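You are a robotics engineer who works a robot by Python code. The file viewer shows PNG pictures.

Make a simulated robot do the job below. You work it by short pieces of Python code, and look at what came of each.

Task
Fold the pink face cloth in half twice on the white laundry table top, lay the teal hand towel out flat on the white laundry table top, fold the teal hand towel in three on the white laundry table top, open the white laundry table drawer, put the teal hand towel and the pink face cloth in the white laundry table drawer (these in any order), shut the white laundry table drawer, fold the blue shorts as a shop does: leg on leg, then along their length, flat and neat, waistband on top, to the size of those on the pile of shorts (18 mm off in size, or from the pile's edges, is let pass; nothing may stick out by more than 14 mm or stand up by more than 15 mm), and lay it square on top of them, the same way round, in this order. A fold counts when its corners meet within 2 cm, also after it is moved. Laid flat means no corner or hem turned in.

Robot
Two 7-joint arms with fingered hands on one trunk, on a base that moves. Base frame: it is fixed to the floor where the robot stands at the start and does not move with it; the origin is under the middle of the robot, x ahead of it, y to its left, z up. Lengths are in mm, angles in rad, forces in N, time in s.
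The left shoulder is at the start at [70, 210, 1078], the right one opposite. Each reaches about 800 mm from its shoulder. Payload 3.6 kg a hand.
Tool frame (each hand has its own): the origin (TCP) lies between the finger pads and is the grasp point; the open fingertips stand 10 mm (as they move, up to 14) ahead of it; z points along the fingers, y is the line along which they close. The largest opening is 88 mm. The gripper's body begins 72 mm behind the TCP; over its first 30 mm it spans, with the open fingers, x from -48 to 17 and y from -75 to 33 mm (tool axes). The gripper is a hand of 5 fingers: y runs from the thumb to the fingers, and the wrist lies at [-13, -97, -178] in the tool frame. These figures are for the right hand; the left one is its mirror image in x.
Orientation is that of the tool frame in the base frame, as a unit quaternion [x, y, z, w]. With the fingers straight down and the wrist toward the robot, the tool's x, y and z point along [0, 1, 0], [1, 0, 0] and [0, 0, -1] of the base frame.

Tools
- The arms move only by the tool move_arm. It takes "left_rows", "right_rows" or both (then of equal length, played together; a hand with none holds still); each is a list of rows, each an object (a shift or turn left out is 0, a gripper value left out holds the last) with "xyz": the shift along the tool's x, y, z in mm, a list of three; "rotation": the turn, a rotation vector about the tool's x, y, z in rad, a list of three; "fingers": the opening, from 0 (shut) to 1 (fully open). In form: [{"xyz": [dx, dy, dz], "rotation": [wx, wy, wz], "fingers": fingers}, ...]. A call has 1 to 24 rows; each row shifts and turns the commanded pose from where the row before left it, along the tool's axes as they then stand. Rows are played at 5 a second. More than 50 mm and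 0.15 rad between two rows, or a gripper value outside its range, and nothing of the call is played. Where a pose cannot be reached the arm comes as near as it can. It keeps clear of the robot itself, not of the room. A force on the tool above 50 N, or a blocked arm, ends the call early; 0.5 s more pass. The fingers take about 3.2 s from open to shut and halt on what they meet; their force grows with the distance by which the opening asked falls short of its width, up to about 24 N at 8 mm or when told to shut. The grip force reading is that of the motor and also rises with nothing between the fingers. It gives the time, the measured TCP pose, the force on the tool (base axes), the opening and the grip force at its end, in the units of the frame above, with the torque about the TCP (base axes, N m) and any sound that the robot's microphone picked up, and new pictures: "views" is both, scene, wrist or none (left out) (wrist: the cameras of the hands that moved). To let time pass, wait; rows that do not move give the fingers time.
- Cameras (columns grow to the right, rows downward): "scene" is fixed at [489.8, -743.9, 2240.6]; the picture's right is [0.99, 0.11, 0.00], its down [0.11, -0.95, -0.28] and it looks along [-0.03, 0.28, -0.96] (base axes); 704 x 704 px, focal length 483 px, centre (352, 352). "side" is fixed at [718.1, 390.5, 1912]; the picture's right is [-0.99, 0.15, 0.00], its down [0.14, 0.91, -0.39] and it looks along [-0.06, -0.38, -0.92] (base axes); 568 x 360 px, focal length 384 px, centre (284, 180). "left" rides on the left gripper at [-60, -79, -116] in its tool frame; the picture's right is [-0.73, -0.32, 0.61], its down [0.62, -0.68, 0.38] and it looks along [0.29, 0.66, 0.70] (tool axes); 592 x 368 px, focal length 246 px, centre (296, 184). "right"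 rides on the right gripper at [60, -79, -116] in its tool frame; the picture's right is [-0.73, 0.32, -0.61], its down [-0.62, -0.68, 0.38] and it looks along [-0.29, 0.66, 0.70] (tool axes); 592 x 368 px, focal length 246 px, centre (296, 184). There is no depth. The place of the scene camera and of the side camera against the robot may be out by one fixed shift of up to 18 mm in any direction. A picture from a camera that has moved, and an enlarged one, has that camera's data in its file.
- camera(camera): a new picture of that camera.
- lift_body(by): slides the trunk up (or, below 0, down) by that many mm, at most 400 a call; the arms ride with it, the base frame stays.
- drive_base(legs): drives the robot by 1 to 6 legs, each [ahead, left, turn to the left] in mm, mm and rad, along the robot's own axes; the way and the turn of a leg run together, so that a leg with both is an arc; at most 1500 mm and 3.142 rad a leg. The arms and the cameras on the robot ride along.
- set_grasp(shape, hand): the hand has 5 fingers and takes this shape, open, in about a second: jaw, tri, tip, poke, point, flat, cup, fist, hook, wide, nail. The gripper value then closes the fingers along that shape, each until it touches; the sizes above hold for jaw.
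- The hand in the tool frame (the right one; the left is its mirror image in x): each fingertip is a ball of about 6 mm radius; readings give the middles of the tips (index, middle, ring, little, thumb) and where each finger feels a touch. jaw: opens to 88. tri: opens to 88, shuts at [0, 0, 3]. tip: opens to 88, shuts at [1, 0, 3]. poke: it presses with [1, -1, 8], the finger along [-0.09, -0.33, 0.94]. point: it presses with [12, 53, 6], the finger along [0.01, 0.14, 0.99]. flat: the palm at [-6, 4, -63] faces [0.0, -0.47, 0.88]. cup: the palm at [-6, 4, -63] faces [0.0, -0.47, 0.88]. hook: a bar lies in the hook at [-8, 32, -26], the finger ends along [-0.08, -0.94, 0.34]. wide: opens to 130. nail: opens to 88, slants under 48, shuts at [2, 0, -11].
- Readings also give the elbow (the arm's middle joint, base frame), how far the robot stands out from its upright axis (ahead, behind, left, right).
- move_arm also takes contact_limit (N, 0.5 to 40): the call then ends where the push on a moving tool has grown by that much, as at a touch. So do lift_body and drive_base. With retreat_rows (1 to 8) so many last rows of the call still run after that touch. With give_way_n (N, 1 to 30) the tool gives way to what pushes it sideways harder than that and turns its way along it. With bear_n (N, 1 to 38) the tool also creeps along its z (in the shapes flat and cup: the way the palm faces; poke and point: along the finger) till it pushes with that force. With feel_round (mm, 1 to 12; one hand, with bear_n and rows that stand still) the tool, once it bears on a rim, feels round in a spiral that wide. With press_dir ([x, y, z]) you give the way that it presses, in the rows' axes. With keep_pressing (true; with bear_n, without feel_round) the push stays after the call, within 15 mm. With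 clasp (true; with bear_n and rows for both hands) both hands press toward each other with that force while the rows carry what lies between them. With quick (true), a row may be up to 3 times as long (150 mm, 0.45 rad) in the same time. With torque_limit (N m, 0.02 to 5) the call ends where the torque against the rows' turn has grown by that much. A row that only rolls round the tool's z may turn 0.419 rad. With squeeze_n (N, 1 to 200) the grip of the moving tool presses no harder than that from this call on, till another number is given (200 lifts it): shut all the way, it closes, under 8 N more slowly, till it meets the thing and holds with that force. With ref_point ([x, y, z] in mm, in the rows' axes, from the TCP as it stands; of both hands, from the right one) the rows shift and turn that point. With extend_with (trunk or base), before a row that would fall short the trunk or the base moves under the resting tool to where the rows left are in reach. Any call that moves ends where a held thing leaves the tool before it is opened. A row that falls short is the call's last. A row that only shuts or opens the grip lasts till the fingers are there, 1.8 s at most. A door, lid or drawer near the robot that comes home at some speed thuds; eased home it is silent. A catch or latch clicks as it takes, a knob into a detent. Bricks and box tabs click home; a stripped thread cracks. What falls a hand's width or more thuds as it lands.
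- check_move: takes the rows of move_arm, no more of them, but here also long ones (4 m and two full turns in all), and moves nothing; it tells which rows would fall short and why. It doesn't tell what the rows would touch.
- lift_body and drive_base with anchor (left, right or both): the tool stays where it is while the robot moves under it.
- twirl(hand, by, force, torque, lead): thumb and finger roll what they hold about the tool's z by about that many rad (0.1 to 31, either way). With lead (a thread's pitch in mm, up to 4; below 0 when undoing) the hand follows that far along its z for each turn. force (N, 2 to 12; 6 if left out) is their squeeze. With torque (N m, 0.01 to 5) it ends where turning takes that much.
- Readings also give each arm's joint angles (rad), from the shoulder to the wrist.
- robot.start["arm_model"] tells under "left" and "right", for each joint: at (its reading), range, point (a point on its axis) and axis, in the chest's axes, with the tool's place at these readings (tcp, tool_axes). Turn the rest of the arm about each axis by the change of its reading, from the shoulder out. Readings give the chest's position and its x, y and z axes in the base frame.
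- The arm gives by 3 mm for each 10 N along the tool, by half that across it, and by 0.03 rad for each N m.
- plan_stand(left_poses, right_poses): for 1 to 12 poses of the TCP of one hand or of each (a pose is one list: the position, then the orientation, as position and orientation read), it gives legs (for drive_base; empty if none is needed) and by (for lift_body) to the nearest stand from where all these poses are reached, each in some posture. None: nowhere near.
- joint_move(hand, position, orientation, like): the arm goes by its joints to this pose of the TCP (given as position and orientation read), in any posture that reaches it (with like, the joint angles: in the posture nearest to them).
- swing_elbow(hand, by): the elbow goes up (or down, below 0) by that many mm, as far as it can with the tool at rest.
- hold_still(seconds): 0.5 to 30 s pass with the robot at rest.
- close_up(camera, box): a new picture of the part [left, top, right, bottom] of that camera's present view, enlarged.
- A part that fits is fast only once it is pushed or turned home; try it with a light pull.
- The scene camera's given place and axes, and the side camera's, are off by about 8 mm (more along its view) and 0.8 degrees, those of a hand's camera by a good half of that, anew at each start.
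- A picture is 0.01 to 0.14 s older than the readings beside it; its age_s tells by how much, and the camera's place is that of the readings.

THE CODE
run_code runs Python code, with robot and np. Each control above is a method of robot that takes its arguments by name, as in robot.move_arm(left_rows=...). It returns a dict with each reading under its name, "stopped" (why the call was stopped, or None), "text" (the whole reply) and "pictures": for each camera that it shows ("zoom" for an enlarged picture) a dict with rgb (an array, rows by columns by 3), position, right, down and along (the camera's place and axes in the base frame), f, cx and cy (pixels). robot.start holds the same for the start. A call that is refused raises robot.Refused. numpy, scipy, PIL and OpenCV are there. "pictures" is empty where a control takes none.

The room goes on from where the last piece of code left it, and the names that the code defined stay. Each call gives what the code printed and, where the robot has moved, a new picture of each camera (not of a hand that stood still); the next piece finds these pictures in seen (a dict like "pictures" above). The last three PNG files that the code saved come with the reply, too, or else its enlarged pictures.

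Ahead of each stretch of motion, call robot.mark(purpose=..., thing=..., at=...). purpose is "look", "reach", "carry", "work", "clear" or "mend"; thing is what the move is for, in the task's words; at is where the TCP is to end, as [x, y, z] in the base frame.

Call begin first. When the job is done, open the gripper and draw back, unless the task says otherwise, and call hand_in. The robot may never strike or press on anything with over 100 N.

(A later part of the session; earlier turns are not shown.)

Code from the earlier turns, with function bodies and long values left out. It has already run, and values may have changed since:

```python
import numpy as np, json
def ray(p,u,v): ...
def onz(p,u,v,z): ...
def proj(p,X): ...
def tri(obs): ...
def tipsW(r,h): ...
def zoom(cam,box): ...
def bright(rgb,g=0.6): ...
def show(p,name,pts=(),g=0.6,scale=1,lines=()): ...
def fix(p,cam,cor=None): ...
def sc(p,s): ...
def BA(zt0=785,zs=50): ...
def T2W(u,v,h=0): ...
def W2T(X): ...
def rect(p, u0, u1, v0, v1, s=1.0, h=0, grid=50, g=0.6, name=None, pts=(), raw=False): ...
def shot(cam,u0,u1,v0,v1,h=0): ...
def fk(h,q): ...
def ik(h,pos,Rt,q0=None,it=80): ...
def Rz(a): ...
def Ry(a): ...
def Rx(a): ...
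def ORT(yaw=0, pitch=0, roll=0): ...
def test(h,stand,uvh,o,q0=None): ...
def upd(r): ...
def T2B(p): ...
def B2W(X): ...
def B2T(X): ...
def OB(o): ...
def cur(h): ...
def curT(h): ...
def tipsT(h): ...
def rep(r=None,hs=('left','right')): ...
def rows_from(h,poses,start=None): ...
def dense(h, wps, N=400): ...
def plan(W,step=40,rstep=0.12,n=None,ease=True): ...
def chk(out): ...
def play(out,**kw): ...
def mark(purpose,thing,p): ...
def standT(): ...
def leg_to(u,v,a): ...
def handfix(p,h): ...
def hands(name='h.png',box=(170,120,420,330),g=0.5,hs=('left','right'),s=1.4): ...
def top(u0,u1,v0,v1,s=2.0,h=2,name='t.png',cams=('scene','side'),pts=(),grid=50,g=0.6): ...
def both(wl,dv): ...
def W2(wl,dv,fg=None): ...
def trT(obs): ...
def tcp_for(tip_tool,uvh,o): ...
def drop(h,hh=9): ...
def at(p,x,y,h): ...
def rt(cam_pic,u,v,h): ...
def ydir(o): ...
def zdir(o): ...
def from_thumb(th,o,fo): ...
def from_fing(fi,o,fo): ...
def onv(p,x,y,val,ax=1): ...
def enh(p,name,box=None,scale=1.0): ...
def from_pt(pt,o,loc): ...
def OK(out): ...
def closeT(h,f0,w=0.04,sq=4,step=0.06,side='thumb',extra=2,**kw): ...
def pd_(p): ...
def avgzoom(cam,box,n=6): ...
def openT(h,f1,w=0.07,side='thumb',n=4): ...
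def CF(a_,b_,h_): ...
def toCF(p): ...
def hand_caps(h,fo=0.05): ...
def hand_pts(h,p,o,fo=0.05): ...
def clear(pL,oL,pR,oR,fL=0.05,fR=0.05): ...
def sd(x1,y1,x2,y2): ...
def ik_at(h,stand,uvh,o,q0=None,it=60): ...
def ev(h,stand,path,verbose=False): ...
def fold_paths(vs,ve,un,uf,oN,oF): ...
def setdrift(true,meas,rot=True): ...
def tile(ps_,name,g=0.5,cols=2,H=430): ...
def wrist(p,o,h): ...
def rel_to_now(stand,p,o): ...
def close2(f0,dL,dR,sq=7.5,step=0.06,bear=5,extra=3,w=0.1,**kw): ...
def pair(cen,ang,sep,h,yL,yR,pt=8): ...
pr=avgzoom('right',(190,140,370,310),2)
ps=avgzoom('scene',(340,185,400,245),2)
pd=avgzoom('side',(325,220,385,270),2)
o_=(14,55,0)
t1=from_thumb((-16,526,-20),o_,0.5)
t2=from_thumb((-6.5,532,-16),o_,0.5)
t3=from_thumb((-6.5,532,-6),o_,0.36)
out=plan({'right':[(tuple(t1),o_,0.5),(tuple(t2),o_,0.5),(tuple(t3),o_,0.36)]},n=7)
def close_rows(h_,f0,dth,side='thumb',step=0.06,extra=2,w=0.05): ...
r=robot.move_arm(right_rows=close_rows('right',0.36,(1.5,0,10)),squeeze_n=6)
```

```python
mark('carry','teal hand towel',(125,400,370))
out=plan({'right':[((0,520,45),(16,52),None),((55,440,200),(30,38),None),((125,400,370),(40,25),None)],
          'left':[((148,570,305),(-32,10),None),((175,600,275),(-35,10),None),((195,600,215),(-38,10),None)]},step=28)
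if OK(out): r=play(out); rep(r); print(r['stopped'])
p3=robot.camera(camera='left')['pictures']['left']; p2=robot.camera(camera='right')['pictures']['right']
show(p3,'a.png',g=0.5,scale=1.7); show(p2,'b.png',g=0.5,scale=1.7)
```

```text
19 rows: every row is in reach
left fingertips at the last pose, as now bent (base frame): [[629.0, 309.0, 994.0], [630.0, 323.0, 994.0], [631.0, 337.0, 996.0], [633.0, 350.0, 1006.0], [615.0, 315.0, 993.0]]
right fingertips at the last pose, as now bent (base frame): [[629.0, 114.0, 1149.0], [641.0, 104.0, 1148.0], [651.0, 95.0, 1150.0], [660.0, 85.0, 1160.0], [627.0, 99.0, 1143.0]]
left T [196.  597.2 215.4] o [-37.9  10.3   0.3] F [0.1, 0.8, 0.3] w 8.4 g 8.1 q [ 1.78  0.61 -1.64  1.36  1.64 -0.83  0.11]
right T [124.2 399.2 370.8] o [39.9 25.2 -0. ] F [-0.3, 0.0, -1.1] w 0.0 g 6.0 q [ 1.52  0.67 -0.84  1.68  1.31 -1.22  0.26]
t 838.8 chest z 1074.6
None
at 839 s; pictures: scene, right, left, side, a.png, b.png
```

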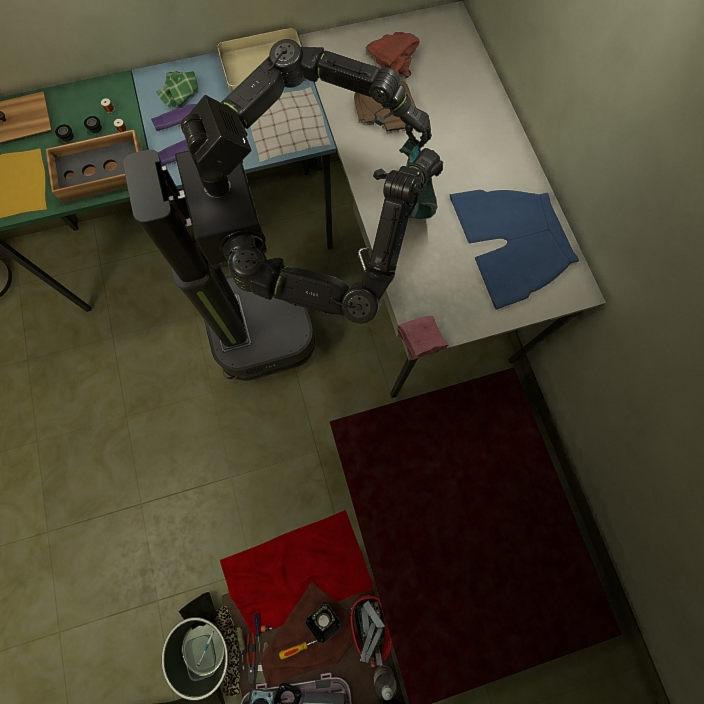

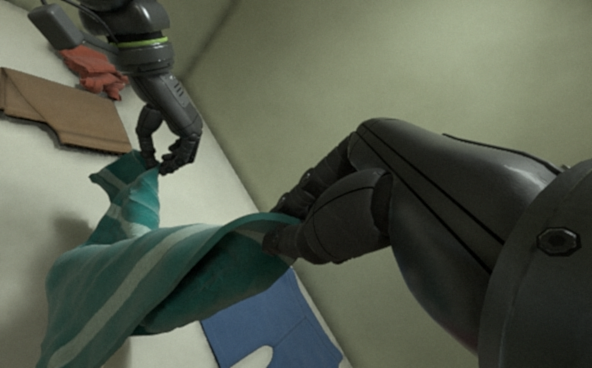

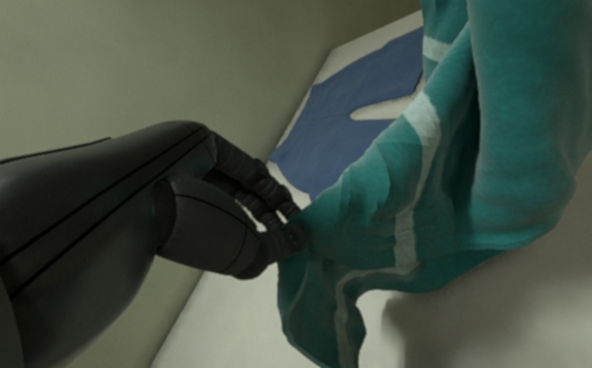

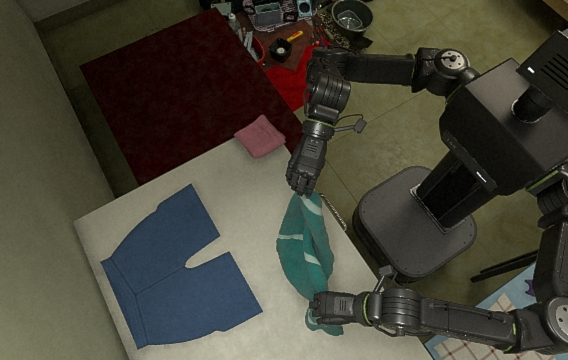

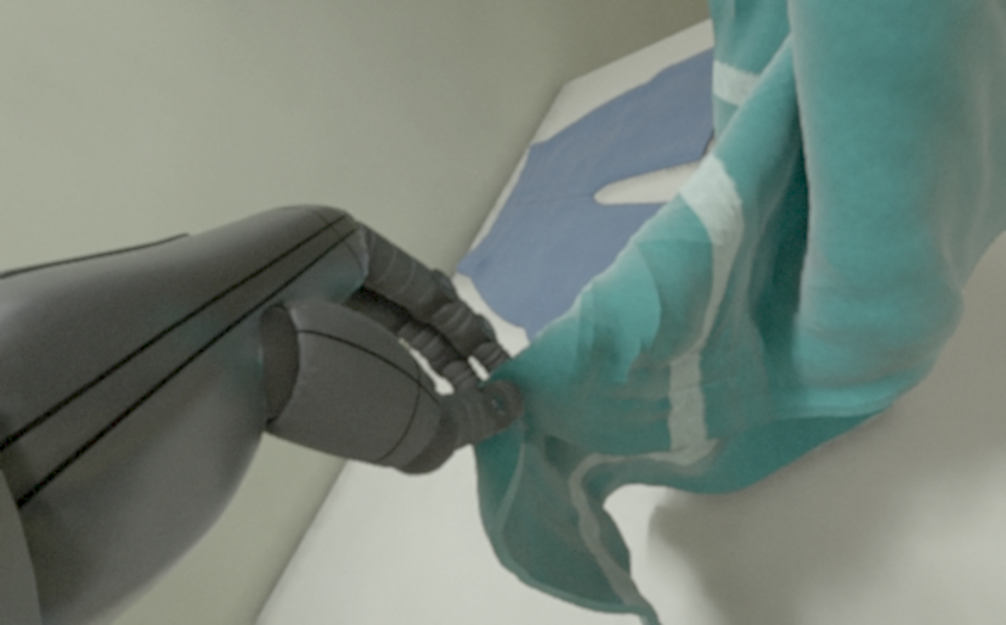

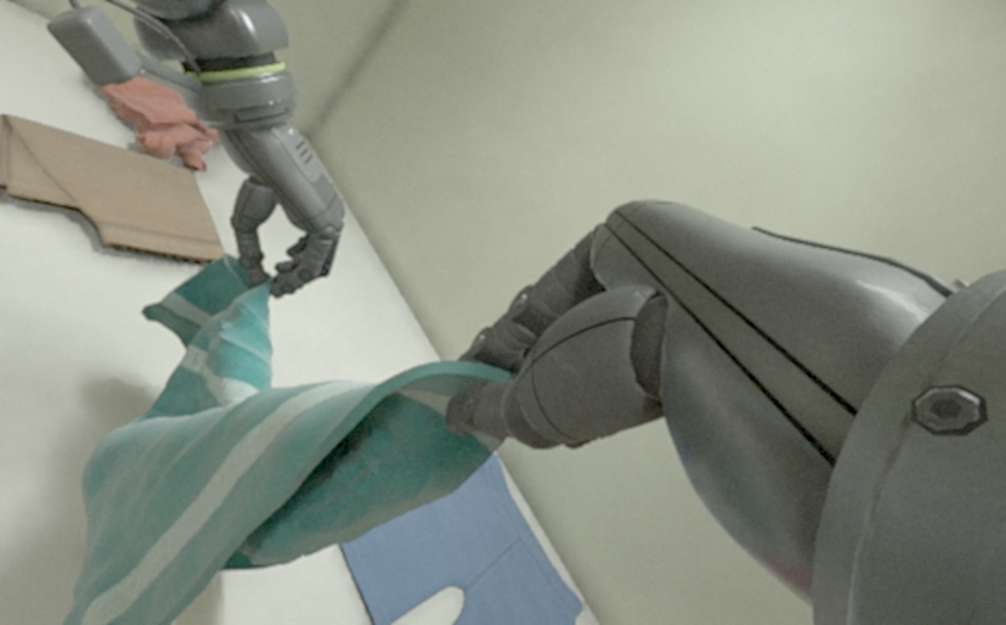

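```python
mark('clear','teal hand towel',(20,600,160))
r=robot.move_arm(left_rows=[{'fingers':0.35},{'fingers':0.5},{'fingers':0.5}]); upd(r)
print(np.round(ORT(0,0,-60),2)); print(np.round(ORT(-30,20,-50),2))
out=plan({'left':[((170,630,225),(-35,14,-5),0.5),((10,590,170),(-25,25,-35),0.5)]},step=35,rstep=0.12)
if OK(out): r=play(out); rep(r); print(r['stopped'])
robot.hold_still(seconds=0.5)
p3=robot.camera(camera='left')['pictures']['left']; p2=robot.camera(camera='right')['pictures']['right']
show(p3,'a.png',g=0.5,scale=1.7); show(p2,'b.png',g=0.5,scale=1.7)
pd=avgzoom('side',(260,165,370,300),2); show(pd,'c.png',g=0.5,scale=2)
```

```text
[[ 0.    1.    0.  ]
 [ 0.5   0.   -0.87]
 [-0.87  0.   -0.5 ]]
[[ 0.55  0.81 -0.19]
 [ 0.43 -0.47 -0.77]
 [-0.72  0.34 -0.6 ]]
9 rows: every row is in reach
left fingertips at the last pose, as now bent (base frame): [[475.0, 232.0, 962.0], [480.0, 243.0, 955.0], [483.0, 256.0, 950.0], [485.0, 272.0, 952.0], [427.0, 238.0, 936.0]]
left T [  9.8 591.1 169.8] o [-25.2  24.7 -35.1] F [0.7, 2.3, 1.0] w 42.3 g 0.1 q [ 1.5   1.2  -1.62  2.19  1.34 -0.27  0.74]
right T [124.1 399.7 370.8] o [39.9 25.2 -0. ] F [0.4, -0.4, -0.8] w 0.0 g 6.1 q [ 1.53  0.67 -0.84  1.68  1.31 -1.23  0.26]
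t 844.3 chest z 1073.3
None
at 846 s; pictures: scene, left, side, a.png, b.png, c.png
```

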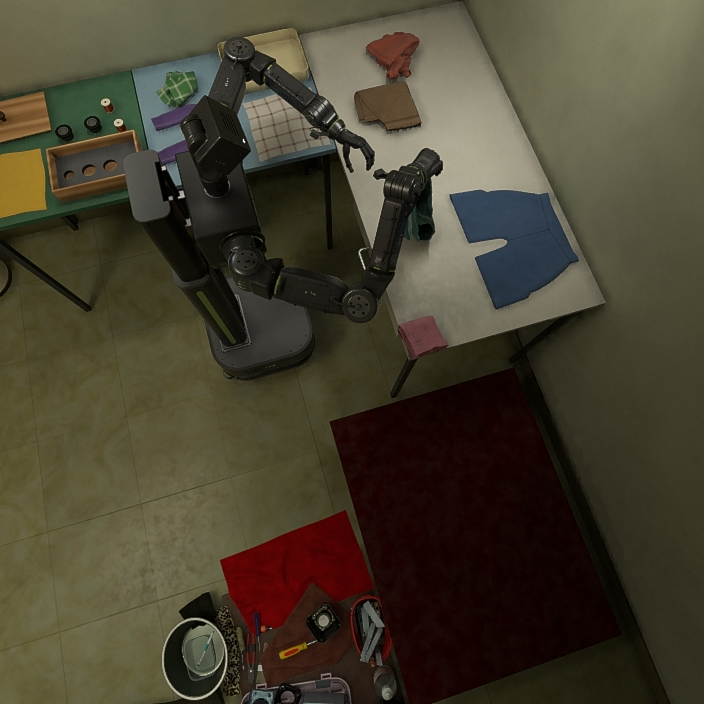

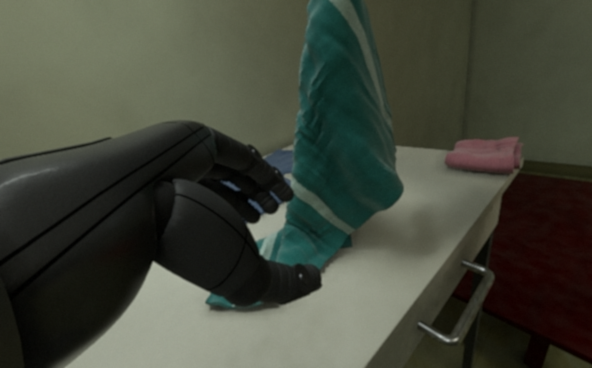

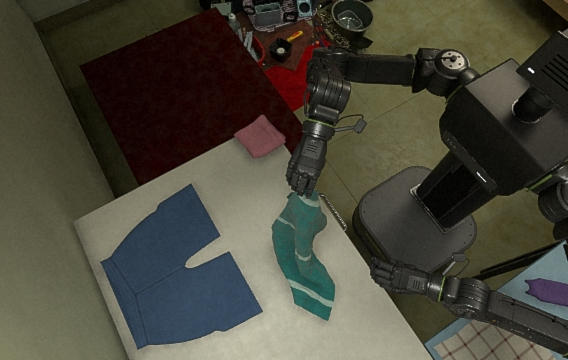

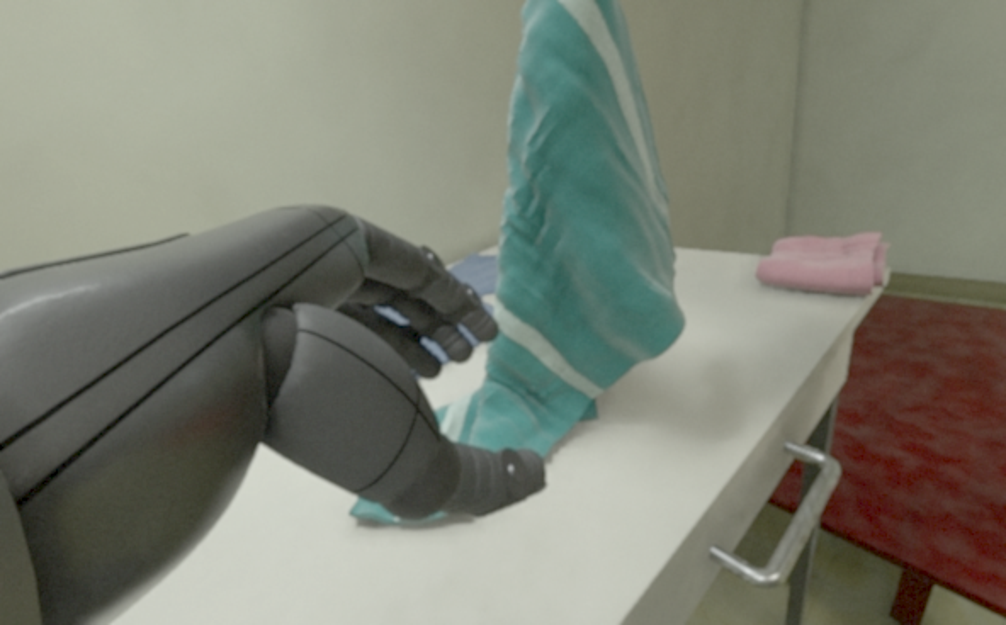

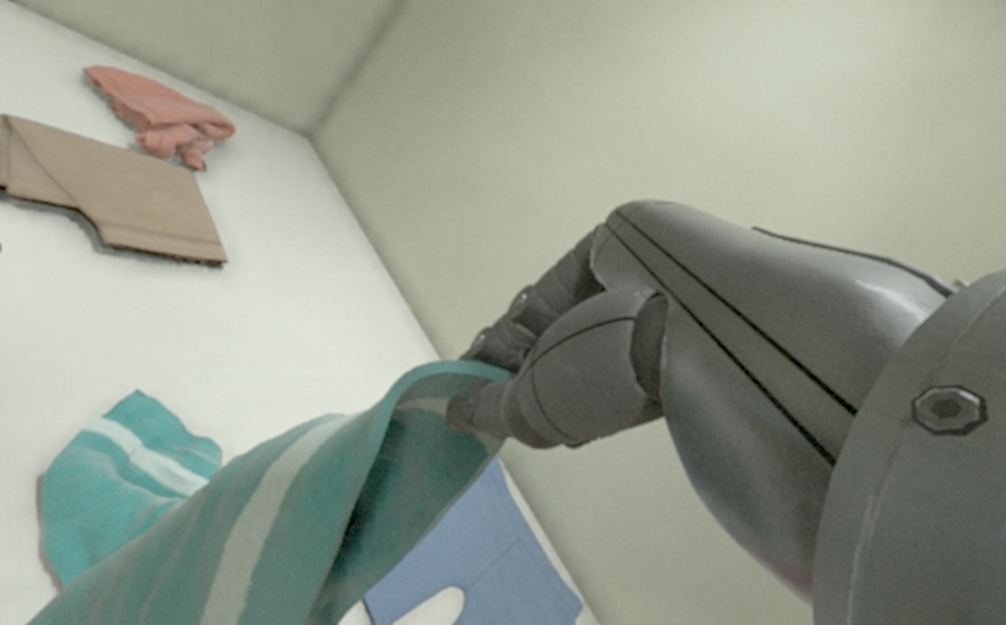

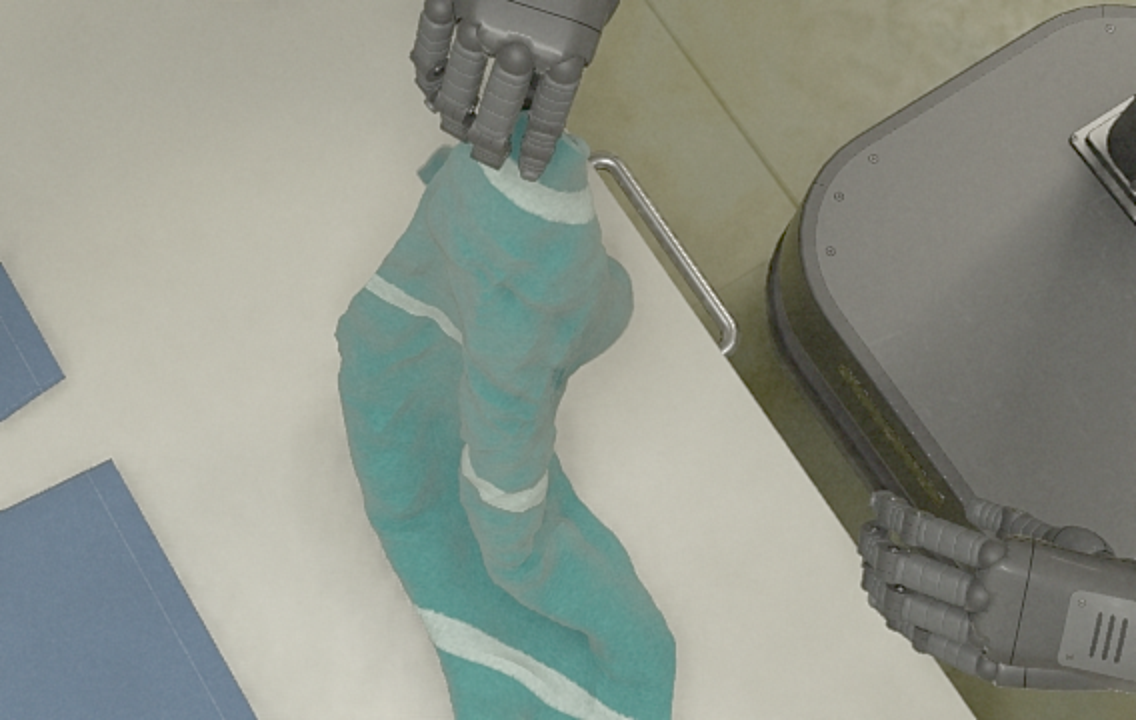

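```python
ps=avgzoom('scene',(385,180,455,250),3); show(ps,'a.png',g=0.45,scale=1.3)
pr=avgzoom('right',(0,200,320,368),2); show(pr,'b.png',g=0.45,scale=2)
pl=avgzoom('left',(270,60,430,290),2); show(pl,'c.png',g=0.45,scale=2)
```

```text
at 846 s; pictures: a.png, b.png, c.png
```

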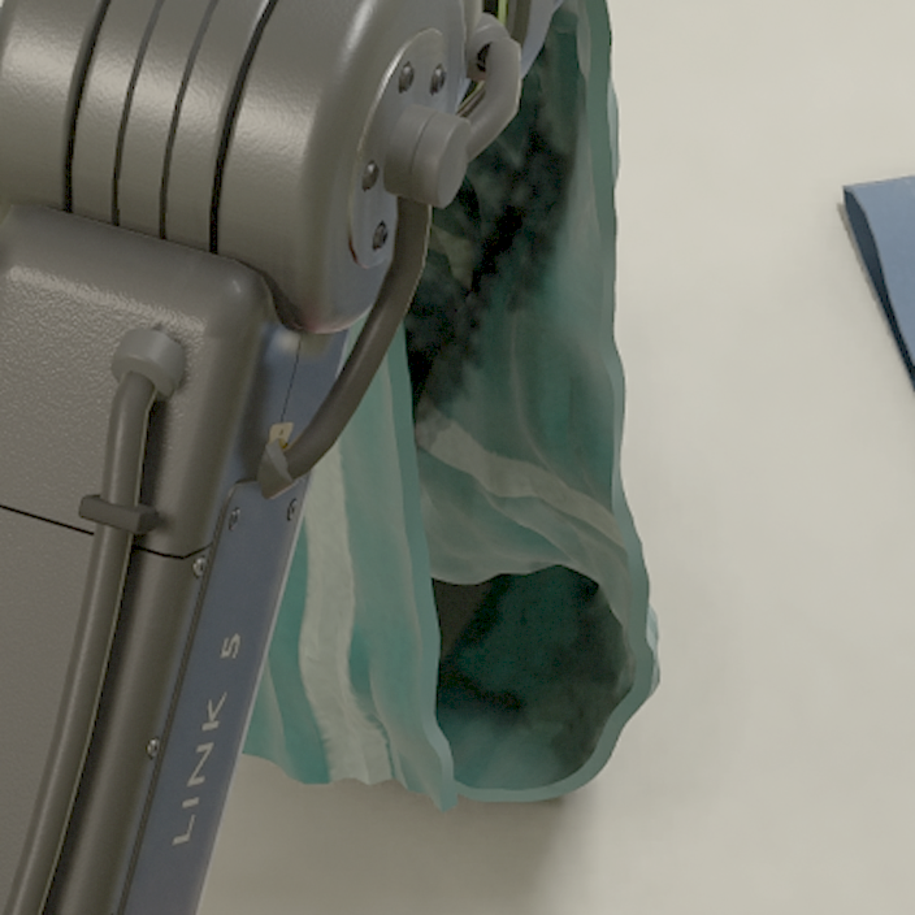

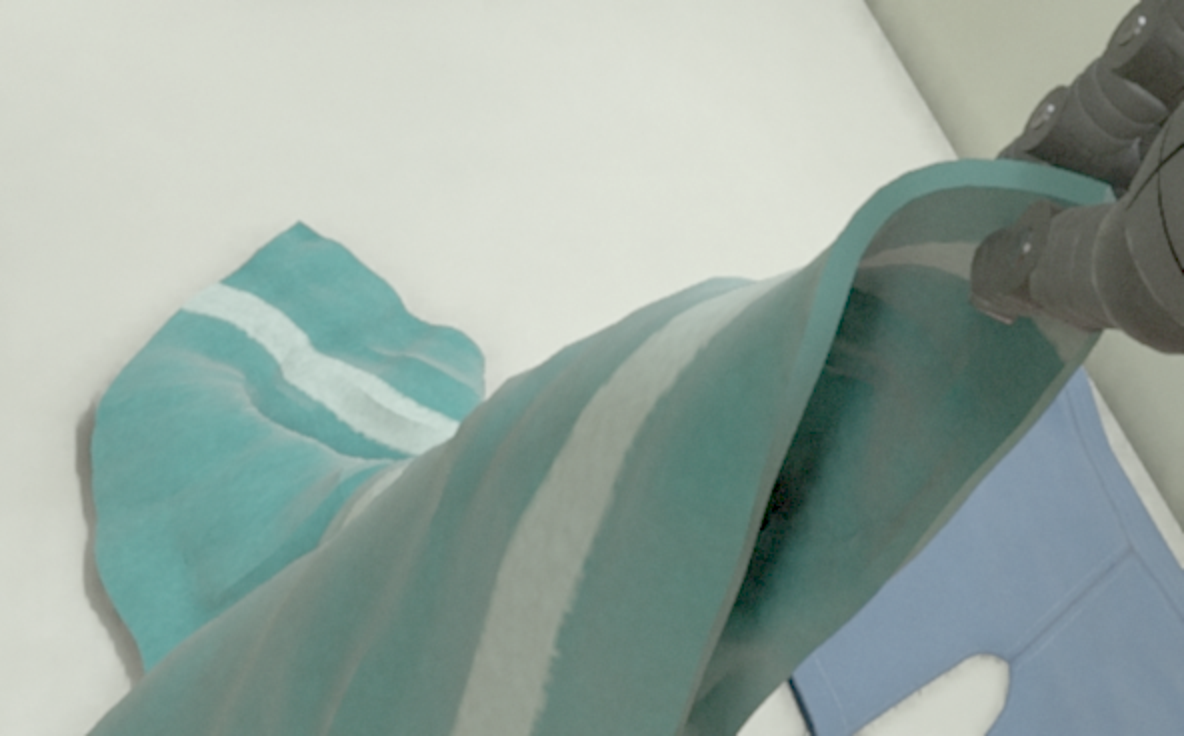

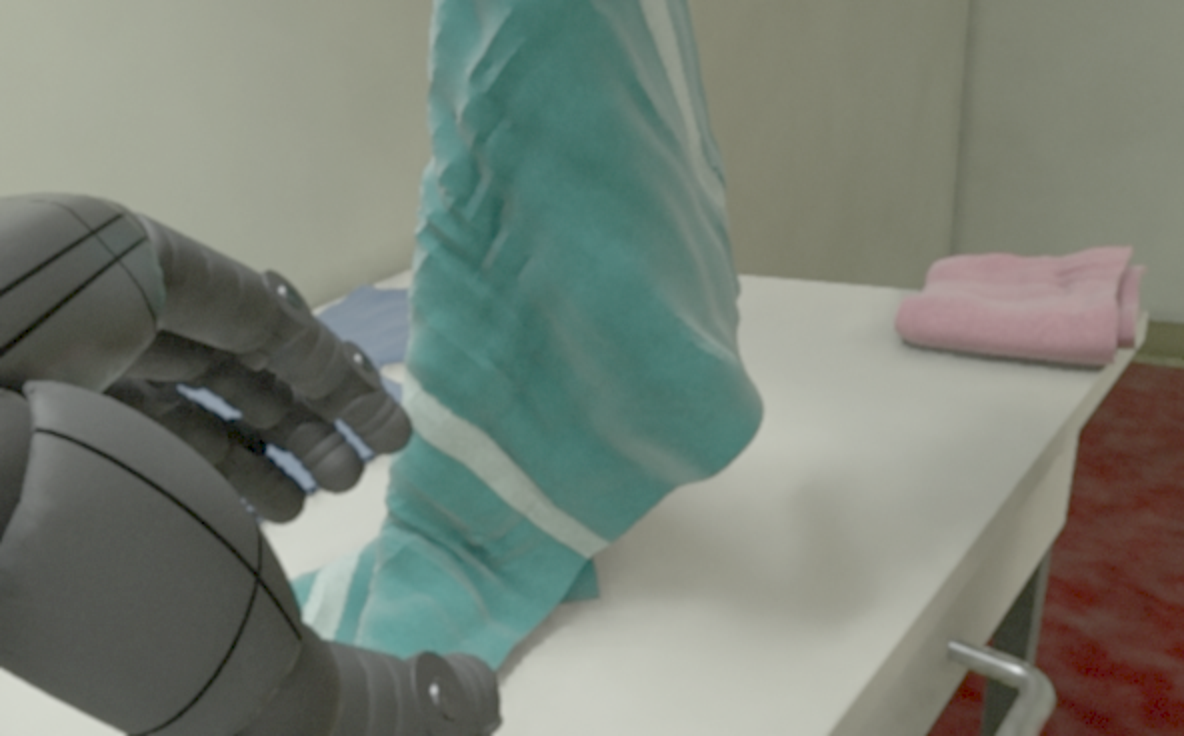

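```python
import time
print(curT('right'),curT('left'))
print(standT())
import inspect
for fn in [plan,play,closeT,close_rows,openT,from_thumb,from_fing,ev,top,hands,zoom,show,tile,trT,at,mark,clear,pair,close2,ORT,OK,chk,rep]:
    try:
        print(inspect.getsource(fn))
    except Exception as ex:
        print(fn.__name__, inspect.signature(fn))
p1=robot.camera(camera='scene')['pictures']['scene']
p2=robot.camera(camera='side')['pictures']['side']
p3=robot.camera(camera='left')['pictures']['left']
p4=robot.camera(camera='right')['pictures']['right']
from PIL import Image
Image.fromarray(p1['rgb']).save('a1.png');Image.fromarray(p2['rgb']).resize((1136,720)).save('a2.png')
Image.fromarray(np.vstack([p3['rgb'],p4['rgb']])).save('a3.png')
```

```text
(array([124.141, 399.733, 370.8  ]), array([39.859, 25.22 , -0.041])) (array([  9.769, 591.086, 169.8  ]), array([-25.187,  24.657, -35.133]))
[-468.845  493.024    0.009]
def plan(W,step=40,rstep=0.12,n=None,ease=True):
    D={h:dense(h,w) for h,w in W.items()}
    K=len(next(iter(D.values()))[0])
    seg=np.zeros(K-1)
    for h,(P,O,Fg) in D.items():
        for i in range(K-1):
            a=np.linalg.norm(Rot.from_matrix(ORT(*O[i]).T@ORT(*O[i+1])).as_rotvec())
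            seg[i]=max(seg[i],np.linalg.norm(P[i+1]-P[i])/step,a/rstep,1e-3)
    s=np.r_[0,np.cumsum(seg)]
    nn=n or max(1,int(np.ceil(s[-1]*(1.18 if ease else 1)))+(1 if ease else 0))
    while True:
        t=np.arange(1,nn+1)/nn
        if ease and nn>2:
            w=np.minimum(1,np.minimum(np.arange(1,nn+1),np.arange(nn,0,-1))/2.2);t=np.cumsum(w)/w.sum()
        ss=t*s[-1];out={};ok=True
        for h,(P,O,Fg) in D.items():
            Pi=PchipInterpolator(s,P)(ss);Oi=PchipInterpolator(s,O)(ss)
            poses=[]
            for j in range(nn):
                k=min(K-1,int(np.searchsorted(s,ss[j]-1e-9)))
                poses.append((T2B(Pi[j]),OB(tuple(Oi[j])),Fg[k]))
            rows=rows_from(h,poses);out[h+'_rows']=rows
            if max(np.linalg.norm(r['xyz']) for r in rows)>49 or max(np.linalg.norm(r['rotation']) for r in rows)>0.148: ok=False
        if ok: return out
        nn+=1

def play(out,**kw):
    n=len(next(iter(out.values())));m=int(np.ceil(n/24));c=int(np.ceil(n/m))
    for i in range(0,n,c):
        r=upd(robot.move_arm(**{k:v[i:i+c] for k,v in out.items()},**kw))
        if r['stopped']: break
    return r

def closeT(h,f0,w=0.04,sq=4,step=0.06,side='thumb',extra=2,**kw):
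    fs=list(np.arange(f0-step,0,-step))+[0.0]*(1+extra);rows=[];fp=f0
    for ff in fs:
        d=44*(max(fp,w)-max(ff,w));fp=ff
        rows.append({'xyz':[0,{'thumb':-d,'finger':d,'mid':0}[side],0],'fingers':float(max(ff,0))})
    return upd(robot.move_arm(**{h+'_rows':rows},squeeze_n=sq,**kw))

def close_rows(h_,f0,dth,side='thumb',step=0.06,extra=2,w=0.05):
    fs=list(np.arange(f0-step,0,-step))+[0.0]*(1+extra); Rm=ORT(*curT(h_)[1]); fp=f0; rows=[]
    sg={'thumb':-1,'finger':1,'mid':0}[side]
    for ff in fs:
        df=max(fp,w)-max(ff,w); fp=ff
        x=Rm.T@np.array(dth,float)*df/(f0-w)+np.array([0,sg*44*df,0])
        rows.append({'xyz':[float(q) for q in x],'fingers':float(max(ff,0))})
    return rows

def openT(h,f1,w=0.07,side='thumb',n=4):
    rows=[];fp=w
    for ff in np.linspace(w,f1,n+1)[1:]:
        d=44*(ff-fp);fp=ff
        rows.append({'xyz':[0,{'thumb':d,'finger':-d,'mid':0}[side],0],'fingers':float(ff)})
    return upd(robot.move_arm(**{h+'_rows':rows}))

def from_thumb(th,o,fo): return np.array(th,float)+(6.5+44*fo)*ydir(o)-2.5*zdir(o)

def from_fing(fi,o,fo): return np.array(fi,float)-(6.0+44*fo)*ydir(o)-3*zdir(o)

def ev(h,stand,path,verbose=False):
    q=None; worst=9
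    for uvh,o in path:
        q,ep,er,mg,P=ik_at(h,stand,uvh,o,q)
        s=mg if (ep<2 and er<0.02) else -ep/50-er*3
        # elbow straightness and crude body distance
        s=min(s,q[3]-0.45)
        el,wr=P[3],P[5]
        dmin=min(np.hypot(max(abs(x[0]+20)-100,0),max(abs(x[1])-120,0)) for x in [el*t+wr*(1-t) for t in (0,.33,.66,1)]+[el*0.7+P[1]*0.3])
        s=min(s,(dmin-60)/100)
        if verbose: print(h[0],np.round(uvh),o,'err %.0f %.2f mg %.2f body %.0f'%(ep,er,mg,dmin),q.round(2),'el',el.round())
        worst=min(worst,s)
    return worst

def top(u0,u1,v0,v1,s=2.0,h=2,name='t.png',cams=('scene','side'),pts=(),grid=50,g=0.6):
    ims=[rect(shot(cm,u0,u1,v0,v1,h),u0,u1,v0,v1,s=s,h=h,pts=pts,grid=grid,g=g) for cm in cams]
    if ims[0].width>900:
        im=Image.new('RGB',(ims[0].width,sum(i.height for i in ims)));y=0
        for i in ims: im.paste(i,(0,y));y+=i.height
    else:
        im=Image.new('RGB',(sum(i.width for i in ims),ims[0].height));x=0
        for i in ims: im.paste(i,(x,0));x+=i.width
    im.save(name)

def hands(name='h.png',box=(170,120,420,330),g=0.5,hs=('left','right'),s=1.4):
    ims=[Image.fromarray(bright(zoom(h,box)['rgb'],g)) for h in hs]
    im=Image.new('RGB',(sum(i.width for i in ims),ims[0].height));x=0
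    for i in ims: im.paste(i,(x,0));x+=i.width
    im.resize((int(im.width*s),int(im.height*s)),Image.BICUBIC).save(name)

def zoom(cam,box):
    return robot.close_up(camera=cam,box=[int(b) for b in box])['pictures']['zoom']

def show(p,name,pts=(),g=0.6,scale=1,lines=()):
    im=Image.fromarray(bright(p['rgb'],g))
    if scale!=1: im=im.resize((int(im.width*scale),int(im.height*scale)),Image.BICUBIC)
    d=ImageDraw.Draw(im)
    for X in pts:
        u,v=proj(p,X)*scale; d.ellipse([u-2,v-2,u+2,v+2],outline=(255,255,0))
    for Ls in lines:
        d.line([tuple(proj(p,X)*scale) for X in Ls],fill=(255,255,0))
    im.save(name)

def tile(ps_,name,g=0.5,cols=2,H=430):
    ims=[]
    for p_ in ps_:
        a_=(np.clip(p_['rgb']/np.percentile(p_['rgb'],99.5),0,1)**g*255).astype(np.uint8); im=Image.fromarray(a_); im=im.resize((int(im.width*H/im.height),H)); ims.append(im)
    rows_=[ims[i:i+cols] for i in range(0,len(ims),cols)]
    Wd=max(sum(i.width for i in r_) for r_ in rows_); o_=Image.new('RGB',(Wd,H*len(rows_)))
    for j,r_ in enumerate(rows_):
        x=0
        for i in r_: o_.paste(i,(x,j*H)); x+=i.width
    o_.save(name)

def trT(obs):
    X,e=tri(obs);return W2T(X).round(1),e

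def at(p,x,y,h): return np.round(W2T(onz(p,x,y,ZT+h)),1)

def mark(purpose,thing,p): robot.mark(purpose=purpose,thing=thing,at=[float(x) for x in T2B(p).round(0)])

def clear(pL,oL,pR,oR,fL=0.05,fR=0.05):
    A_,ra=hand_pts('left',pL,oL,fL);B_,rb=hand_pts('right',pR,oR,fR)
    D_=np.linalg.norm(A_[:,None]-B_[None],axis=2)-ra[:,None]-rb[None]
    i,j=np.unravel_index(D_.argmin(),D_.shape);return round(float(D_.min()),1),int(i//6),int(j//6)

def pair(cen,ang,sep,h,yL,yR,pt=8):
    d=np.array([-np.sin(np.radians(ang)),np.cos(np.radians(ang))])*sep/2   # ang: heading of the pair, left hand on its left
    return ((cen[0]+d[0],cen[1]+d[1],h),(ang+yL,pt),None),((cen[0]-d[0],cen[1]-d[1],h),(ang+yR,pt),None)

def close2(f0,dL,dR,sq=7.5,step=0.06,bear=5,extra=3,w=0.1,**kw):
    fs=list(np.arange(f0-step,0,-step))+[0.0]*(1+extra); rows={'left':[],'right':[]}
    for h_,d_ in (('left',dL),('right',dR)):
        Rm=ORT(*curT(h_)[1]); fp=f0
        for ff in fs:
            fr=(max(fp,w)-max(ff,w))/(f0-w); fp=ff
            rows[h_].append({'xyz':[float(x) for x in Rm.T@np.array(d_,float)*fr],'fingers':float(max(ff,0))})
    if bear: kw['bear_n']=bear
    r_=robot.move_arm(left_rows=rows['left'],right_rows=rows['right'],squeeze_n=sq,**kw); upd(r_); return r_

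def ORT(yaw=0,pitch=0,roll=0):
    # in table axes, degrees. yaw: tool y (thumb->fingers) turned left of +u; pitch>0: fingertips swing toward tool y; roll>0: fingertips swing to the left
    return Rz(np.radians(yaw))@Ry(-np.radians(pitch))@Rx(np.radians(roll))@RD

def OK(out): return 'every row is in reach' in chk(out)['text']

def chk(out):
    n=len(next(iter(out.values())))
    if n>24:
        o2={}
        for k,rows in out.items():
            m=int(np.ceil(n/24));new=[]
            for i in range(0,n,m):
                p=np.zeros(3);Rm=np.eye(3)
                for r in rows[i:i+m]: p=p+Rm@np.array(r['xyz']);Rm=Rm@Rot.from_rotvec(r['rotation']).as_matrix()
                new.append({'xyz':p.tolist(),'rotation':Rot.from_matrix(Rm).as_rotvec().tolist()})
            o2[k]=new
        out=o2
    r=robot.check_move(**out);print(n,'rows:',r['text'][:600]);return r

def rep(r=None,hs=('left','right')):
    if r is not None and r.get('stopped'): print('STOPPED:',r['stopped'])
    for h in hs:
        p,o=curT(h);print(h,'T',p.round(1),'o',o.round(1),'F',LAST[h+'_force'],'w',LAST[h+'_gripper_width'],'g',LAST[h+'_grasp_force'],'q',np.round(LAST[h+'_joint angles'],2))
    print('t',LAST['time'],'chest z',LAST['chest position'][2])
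at 846 s; pictures: a1.png, a2.png, a3.png
```

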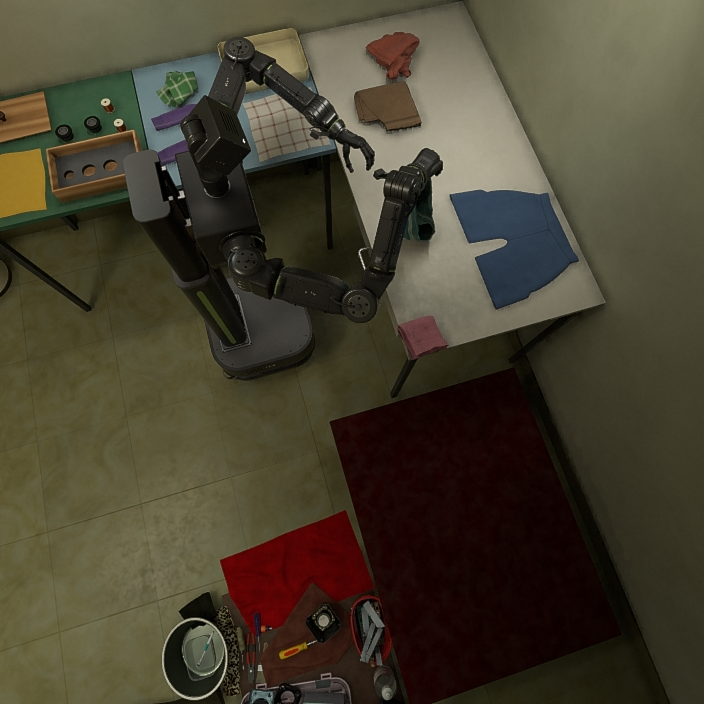

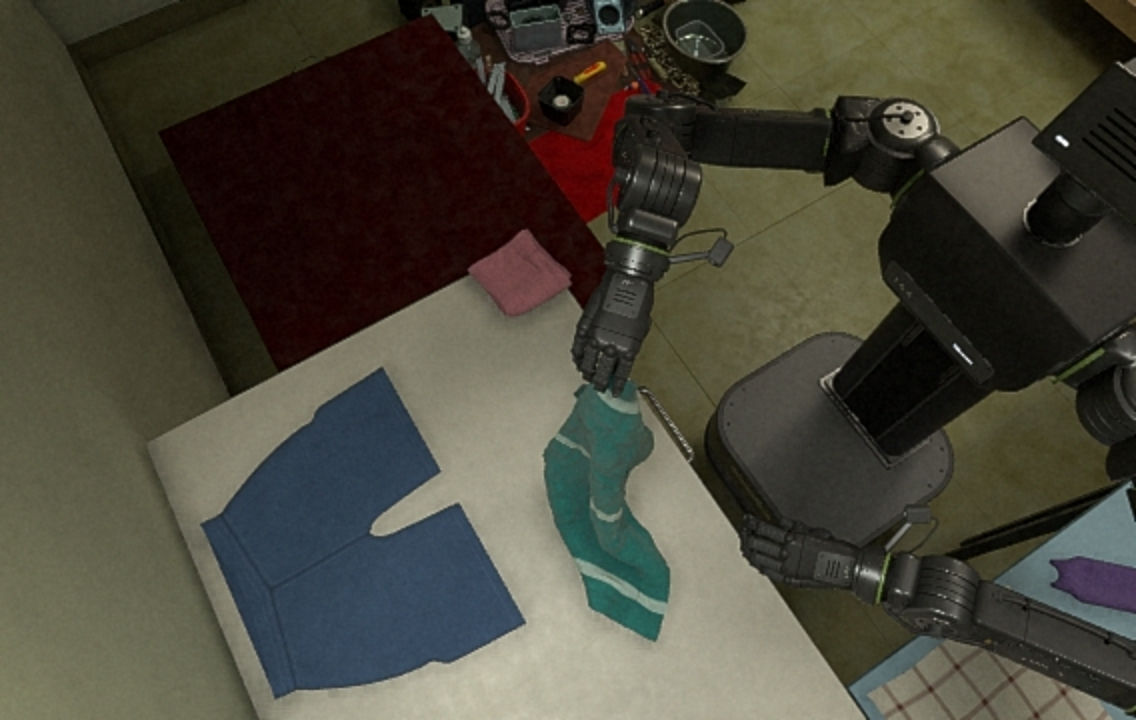

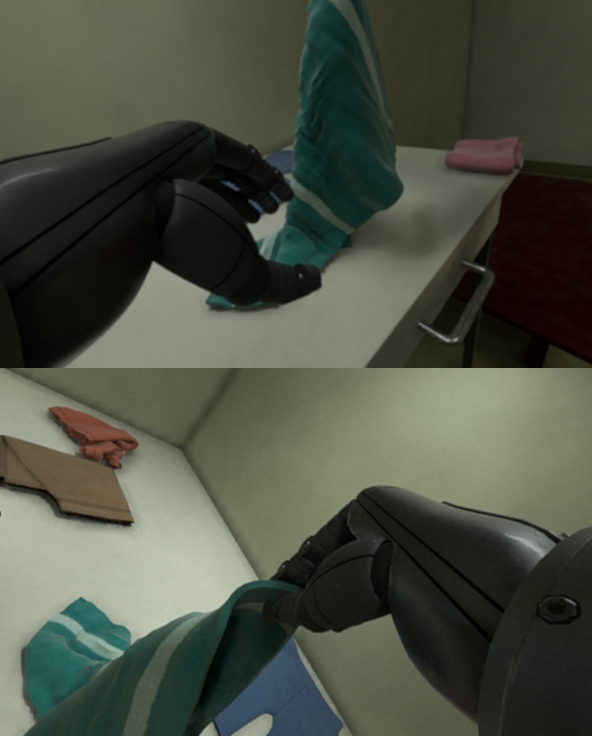

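```python
ps=zoom('scene',(375,140,475,250)); pd=zoom('side',(250,170,360,330)); pl=zoom('left',(230,0,450,330)); pr=zoom('right',(0,170,340,368))
for p_ in (ps,pd,pl,pr): print(p_['rgb'].shape, W2T(np.array(p_['position'])).round())
show(ps,'a1.png',scale=1.3,g=0.5); show(pd,'a2.png',scale=1.3,g=0.6); tile([pl,pr],'a3.png',H=600)
for j in robot.start['arm_model']['left']['joints'] if 'joints' in robot.start['arm_model']['left'] else []: print(j)
print(robot.start['arm_model']['left'].keys())
```

```text
(704, 704, 3) [-332. -329. 1461.]
(360, 568, 3) [ 317.  629. 1132.]
(368, 592, 3) [-93. 662. 255.]
(368, 592, 3) [ -5. 370. 442.]
dict_keys(['at', 'range', 'point', 'axis', 'slides', 'tcp', 'tool_axes'])
at 846 s; pictures: a1.png, a2.png, a3.png
```

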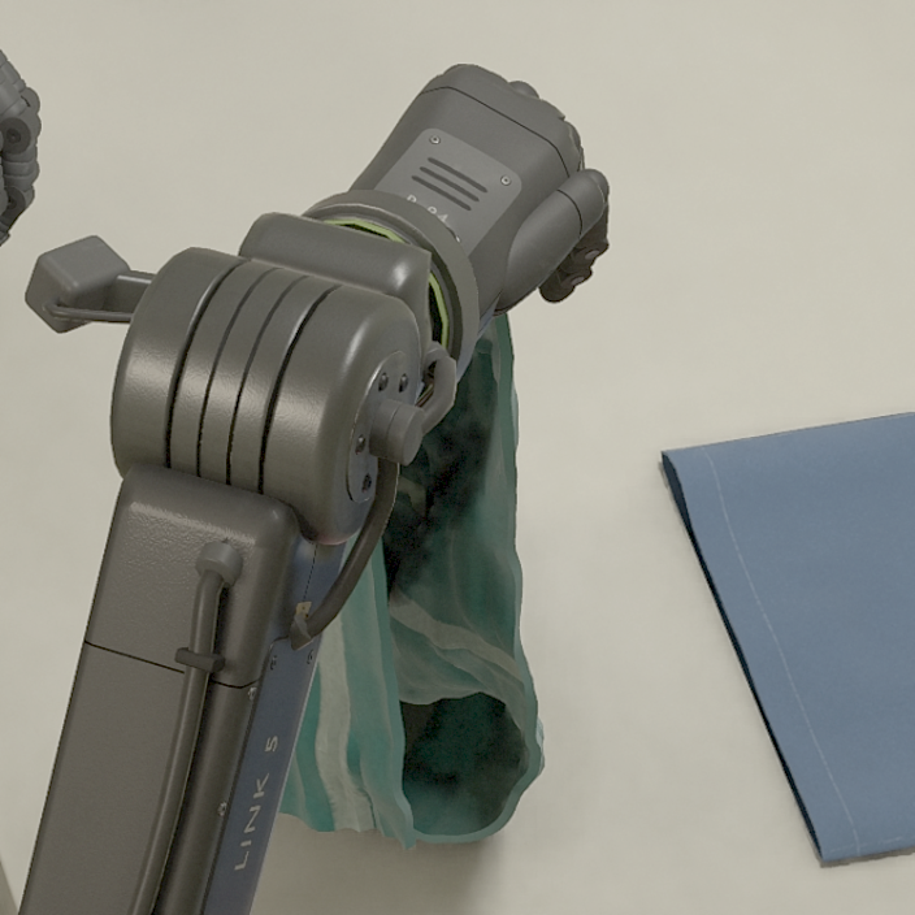

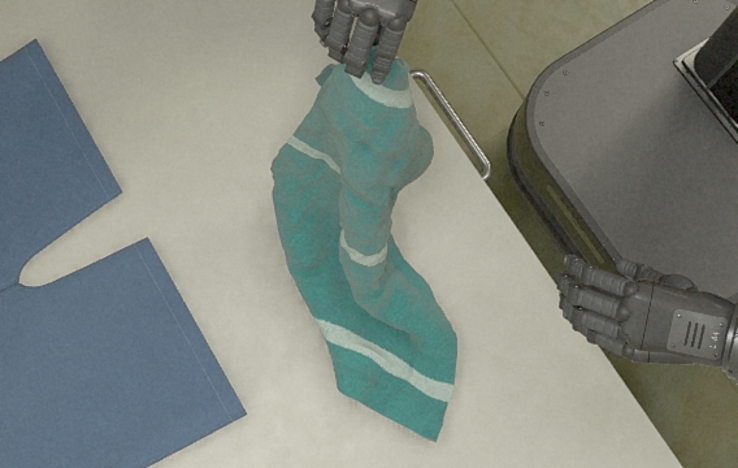

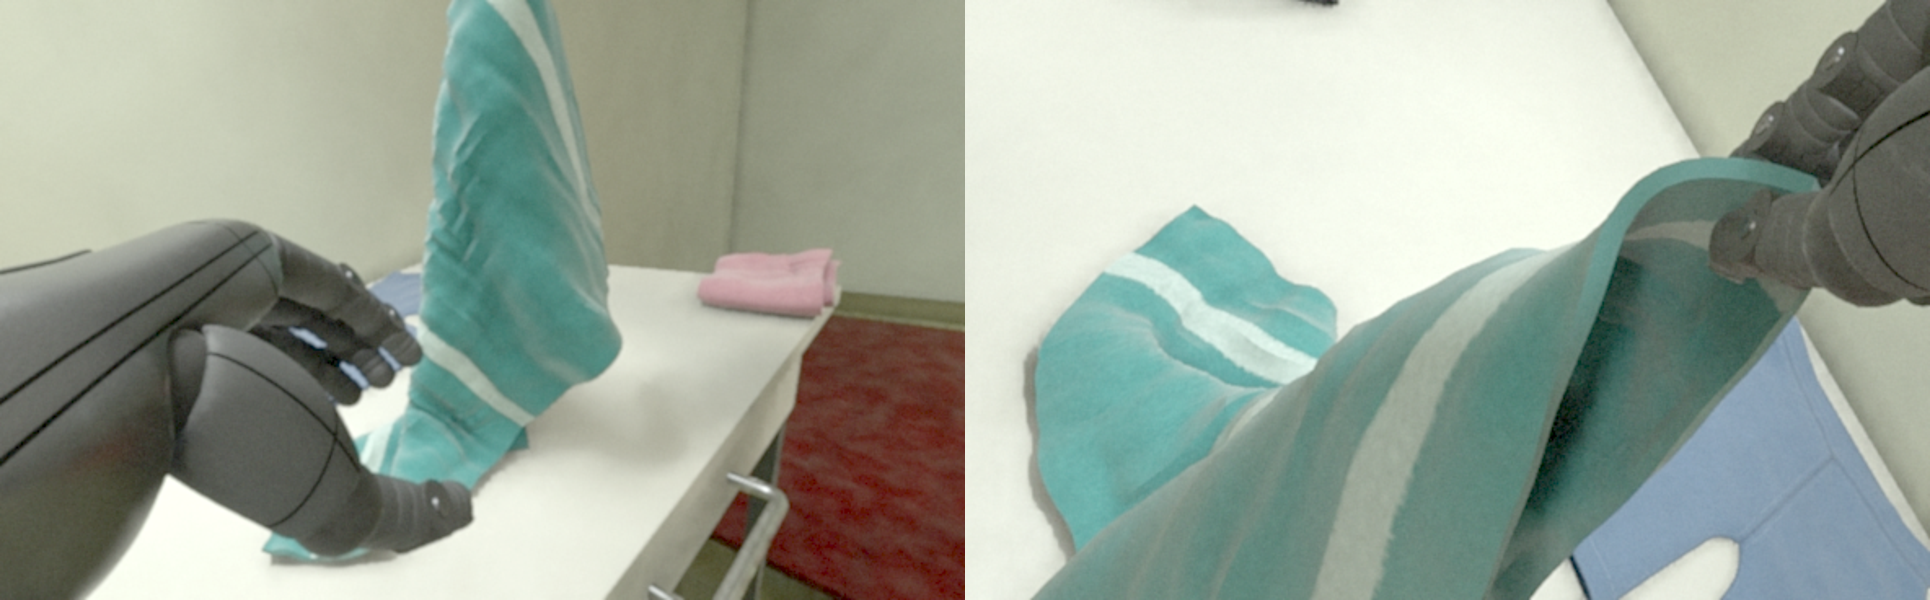

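```python
print(robot.start['arm_model']['left']['range'], robot.start['arm_model']['right']['range'], robot.start['arm_model']['left']['slides'])
Cp=curT('right')[0]
for hh in (80,95,110,125): 
    A_=at(ps,410/1.3,845/1.3,hh); print(hh,A_,np.linalg.norm(A_-Cp).round(), at(ps,285/1.3,812/1.3,hh), at(ps,520/1.3,800/1.3,20))
rep()
st=standT()
for cz in (1074,1200,1300):
  print('chest',cz)
  for yaw in (-30,-60,-90,-110):
    row=[]
    for roll in (0,20,35,50,65):
        path=[((124,400,371+(cz-1074)),(40,25,0))]+[((124-30*t,400,371+(cz-1074)+(560-371-(cz-1074))*t),(40+(yaw-40)*t,25-15*t,roll*t)) for t in (.25,.5,.75,1)]
        row.append(round(ev('right',(st[0],st[1],st[2],cz),path),2))
    print(yaw,row)
```

```text
[[-1.15192, 2.96706], [-0.40143, 2.56563], [-2.56563, 2.56563], [0.03491, 2.51327], [-2.86234, 2.86234], [-1.41372, 1.41372], [-3.00197, 3.00197]] [[-1.15192, 2.96706], [-0.40143, 2.56563], [-2.56563, 2.56563], [0.03491, 2.51327], [-2.86234, 2.86234], [-1.41372, 1.41372], [-3.00197, 3.00197]] [False, False, False, False, False, False, False]
80 [ 92.7 355.9  80. ] 296.0 [ 51.  382.9  80. ] [160.1 392.4  20. ]
95 [ 88.1 348.4  95. ] 283.0 [ 46.8 375.2  95. ] [160.1 392.4  20. ]
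110 [ 83.5 341.  110. ] 270.0 [ 42.7 367.4 110. ] [160.1 392.4  20. ]
125 [ 78.8 333.5 125. ] 259.0 [ 38.5 359.7 125. ] [160.1 392.4  20. ]
left T [  9.8 591.1 169.8] o [-25.2  24.7 -35.1] F [0.7, 2.3, 1.0] w 42.3 g 0.1 q [ 1.5   1.2  -1.62  2.19  1.34 -0.27  0.74]
right T [124.1 399.7 370.8] o [39.9 25.2 -0. ] F [0.4, -0.4, -0.8] w 0.0 g 6.1 q [ 1.53  0.67 -0.84  1.68  1.31 -1.23  0.26]
t 844.3 chest z 1073.3
chest 1074
-30 [np.float64(-1.53), np.float64(-0.08), np.float64(0.09), np.float64(0.21), np.float64(0.32)]
-60 [np.float64(-3.87), np.float64(-1.34), np.float64(-0.14), np.float64(0.01), np.float64(0.03)]
-90 [np.float64(-5.32), np.float64(-4.47), np.float64(-3.23), np.float64(-0.97), np.float64(-0.08)]
-110 [np.float64(-6.72), np.float64(-5.53), np.float64(-4.74), np.float64(-4.27), np.float64(-3.07)]
chest 1200
-30 [np.float64(0.0), np.float64(0.09), np.float64(0.17), np.float64(0.25), np.float64(0.32)]
-60 [np.float64(-2.22), np.float64(-0.07), np.float64(0.01), np.float64(0.02), np.float64(0.0)]
-90 [np.float64(-6.06), np.float64(-3.38), np.float64(-1.15), np.float64(0.0), np.float64(-0.49)]
-110 [np.float64(-7.04), np.float64(-6.28), np.float64(-4.62), np.float64(-3.08), np.float64(-2.16)]
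chest 1300
-30 [np.float64(0.05), np.float64(0.13), np.float64(0.18), np.float64(0.24), np.float64(0.29)]
-60 [np.float64(-0.48), np.float64(0.01), np.float64(0.04), np.float64(0.0), np.float64(-0.69)]
-90 [np.float64(-4.78), np.float64(-1.74), np.float64(0.0), np.float64(-0.29), np.float64(-1.89)]
-110 [np.float64(-7.21), np.float64(-4.79), np.float64(-3.19), np.float64(-2.11), np.float64(-2.19)]
at 846 s; pictures: none, as the robot has not moved
```

```python
print([k_ for k_ in robot.start.keys()])
t0=time.time()
for cz,hh in ((1250,420),(1350,420),(1350,500),(1430,500)):
  for (uu,vv) in ((60,330),(60,430),(140,400)):
    row=[]
    for yaw,pt,roll in ((-60,10,0),(-60,0,15),(-90,0,0),(-90,-10,15),(-90,-25,0),(-120,-25,0)):
        path=[((124+(uu-124)*t,400+(vv-400)*t,371+(hh-371)*t),(40+(yaw-40)*t,25+(pt-25)*t,roll*t)) for t in (0,.33,.66,1)]
        row.append(float(round(ev('right',(st[0],st[1],st[2],cz),path),2)))
    print(cz,hh,uu,vv,row)
print(time.time()-t0)
```

```text
['stopped', 'text', 'time', 'left_position', 'left_orientation', 'left_force', 'left_ft_torque', 'left_gripper_width', 'left_grasp_force', 'left_shape', 'left_fingertips', 'left_joint angles', 'left_elbow', 'right_position', 'right_orientation', 'right_force', 'right_ft_torque', 'right_gripper_width', 'right_grasp_force', 'right_shape', 'right_fingertips', 'right_joint angles', 'right_elbow', 'trunk travel left (down, up)', 'robot x, y, heading', 'stands out', 'chest position', 'chest axes', 'pictures', 'arm_model']
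1250 420 60 330 [0.0, 0.04, -1.44, 0.0, -0.16, -0.29]
1250 420 60 430 [0.0, 0.07, -1.99, 0.0, -0.22, -0.43]
1250 420 140 400 [-0.13, 0.05, -3.16, -0.2, -0.93, -1.69]
1350 420 60 330 [0.02, 0.05, -0.14, 0.07, 0.04, 0.04]
1350 420 60 430 [0.0, 0.1, -0.58, 0.09, 0.06, 0.02]
1350 420 140 400 [0.0, 0.08, -1.78, 0.0, -0.15, -0.39]
1350 500 60 330 [0.0, 0.05, -1.15, 0.02, -0.09, -0.17]
1350 500 60 430 [0.0, 0.08, -1.67, 0.0, -0.11, -0.24]
1350 500 140 400 [-0.1, 0.06, -2.85, -0.13, -0.69, -1.26]
1430 500 60 330 [0.02, 0.05, -0.14, 0.07, 0.04, 0.04]
1430 500 60 430 [0.0, 0.09, -0.58, 0.09, 0.06, 0.02]
1430 500 140 400 [0.0, 0.08, -1.78, 0.0, -0.15, -0.39]
3.938793182373047
at 846 s; pictures: none, as the robot has not moved
```

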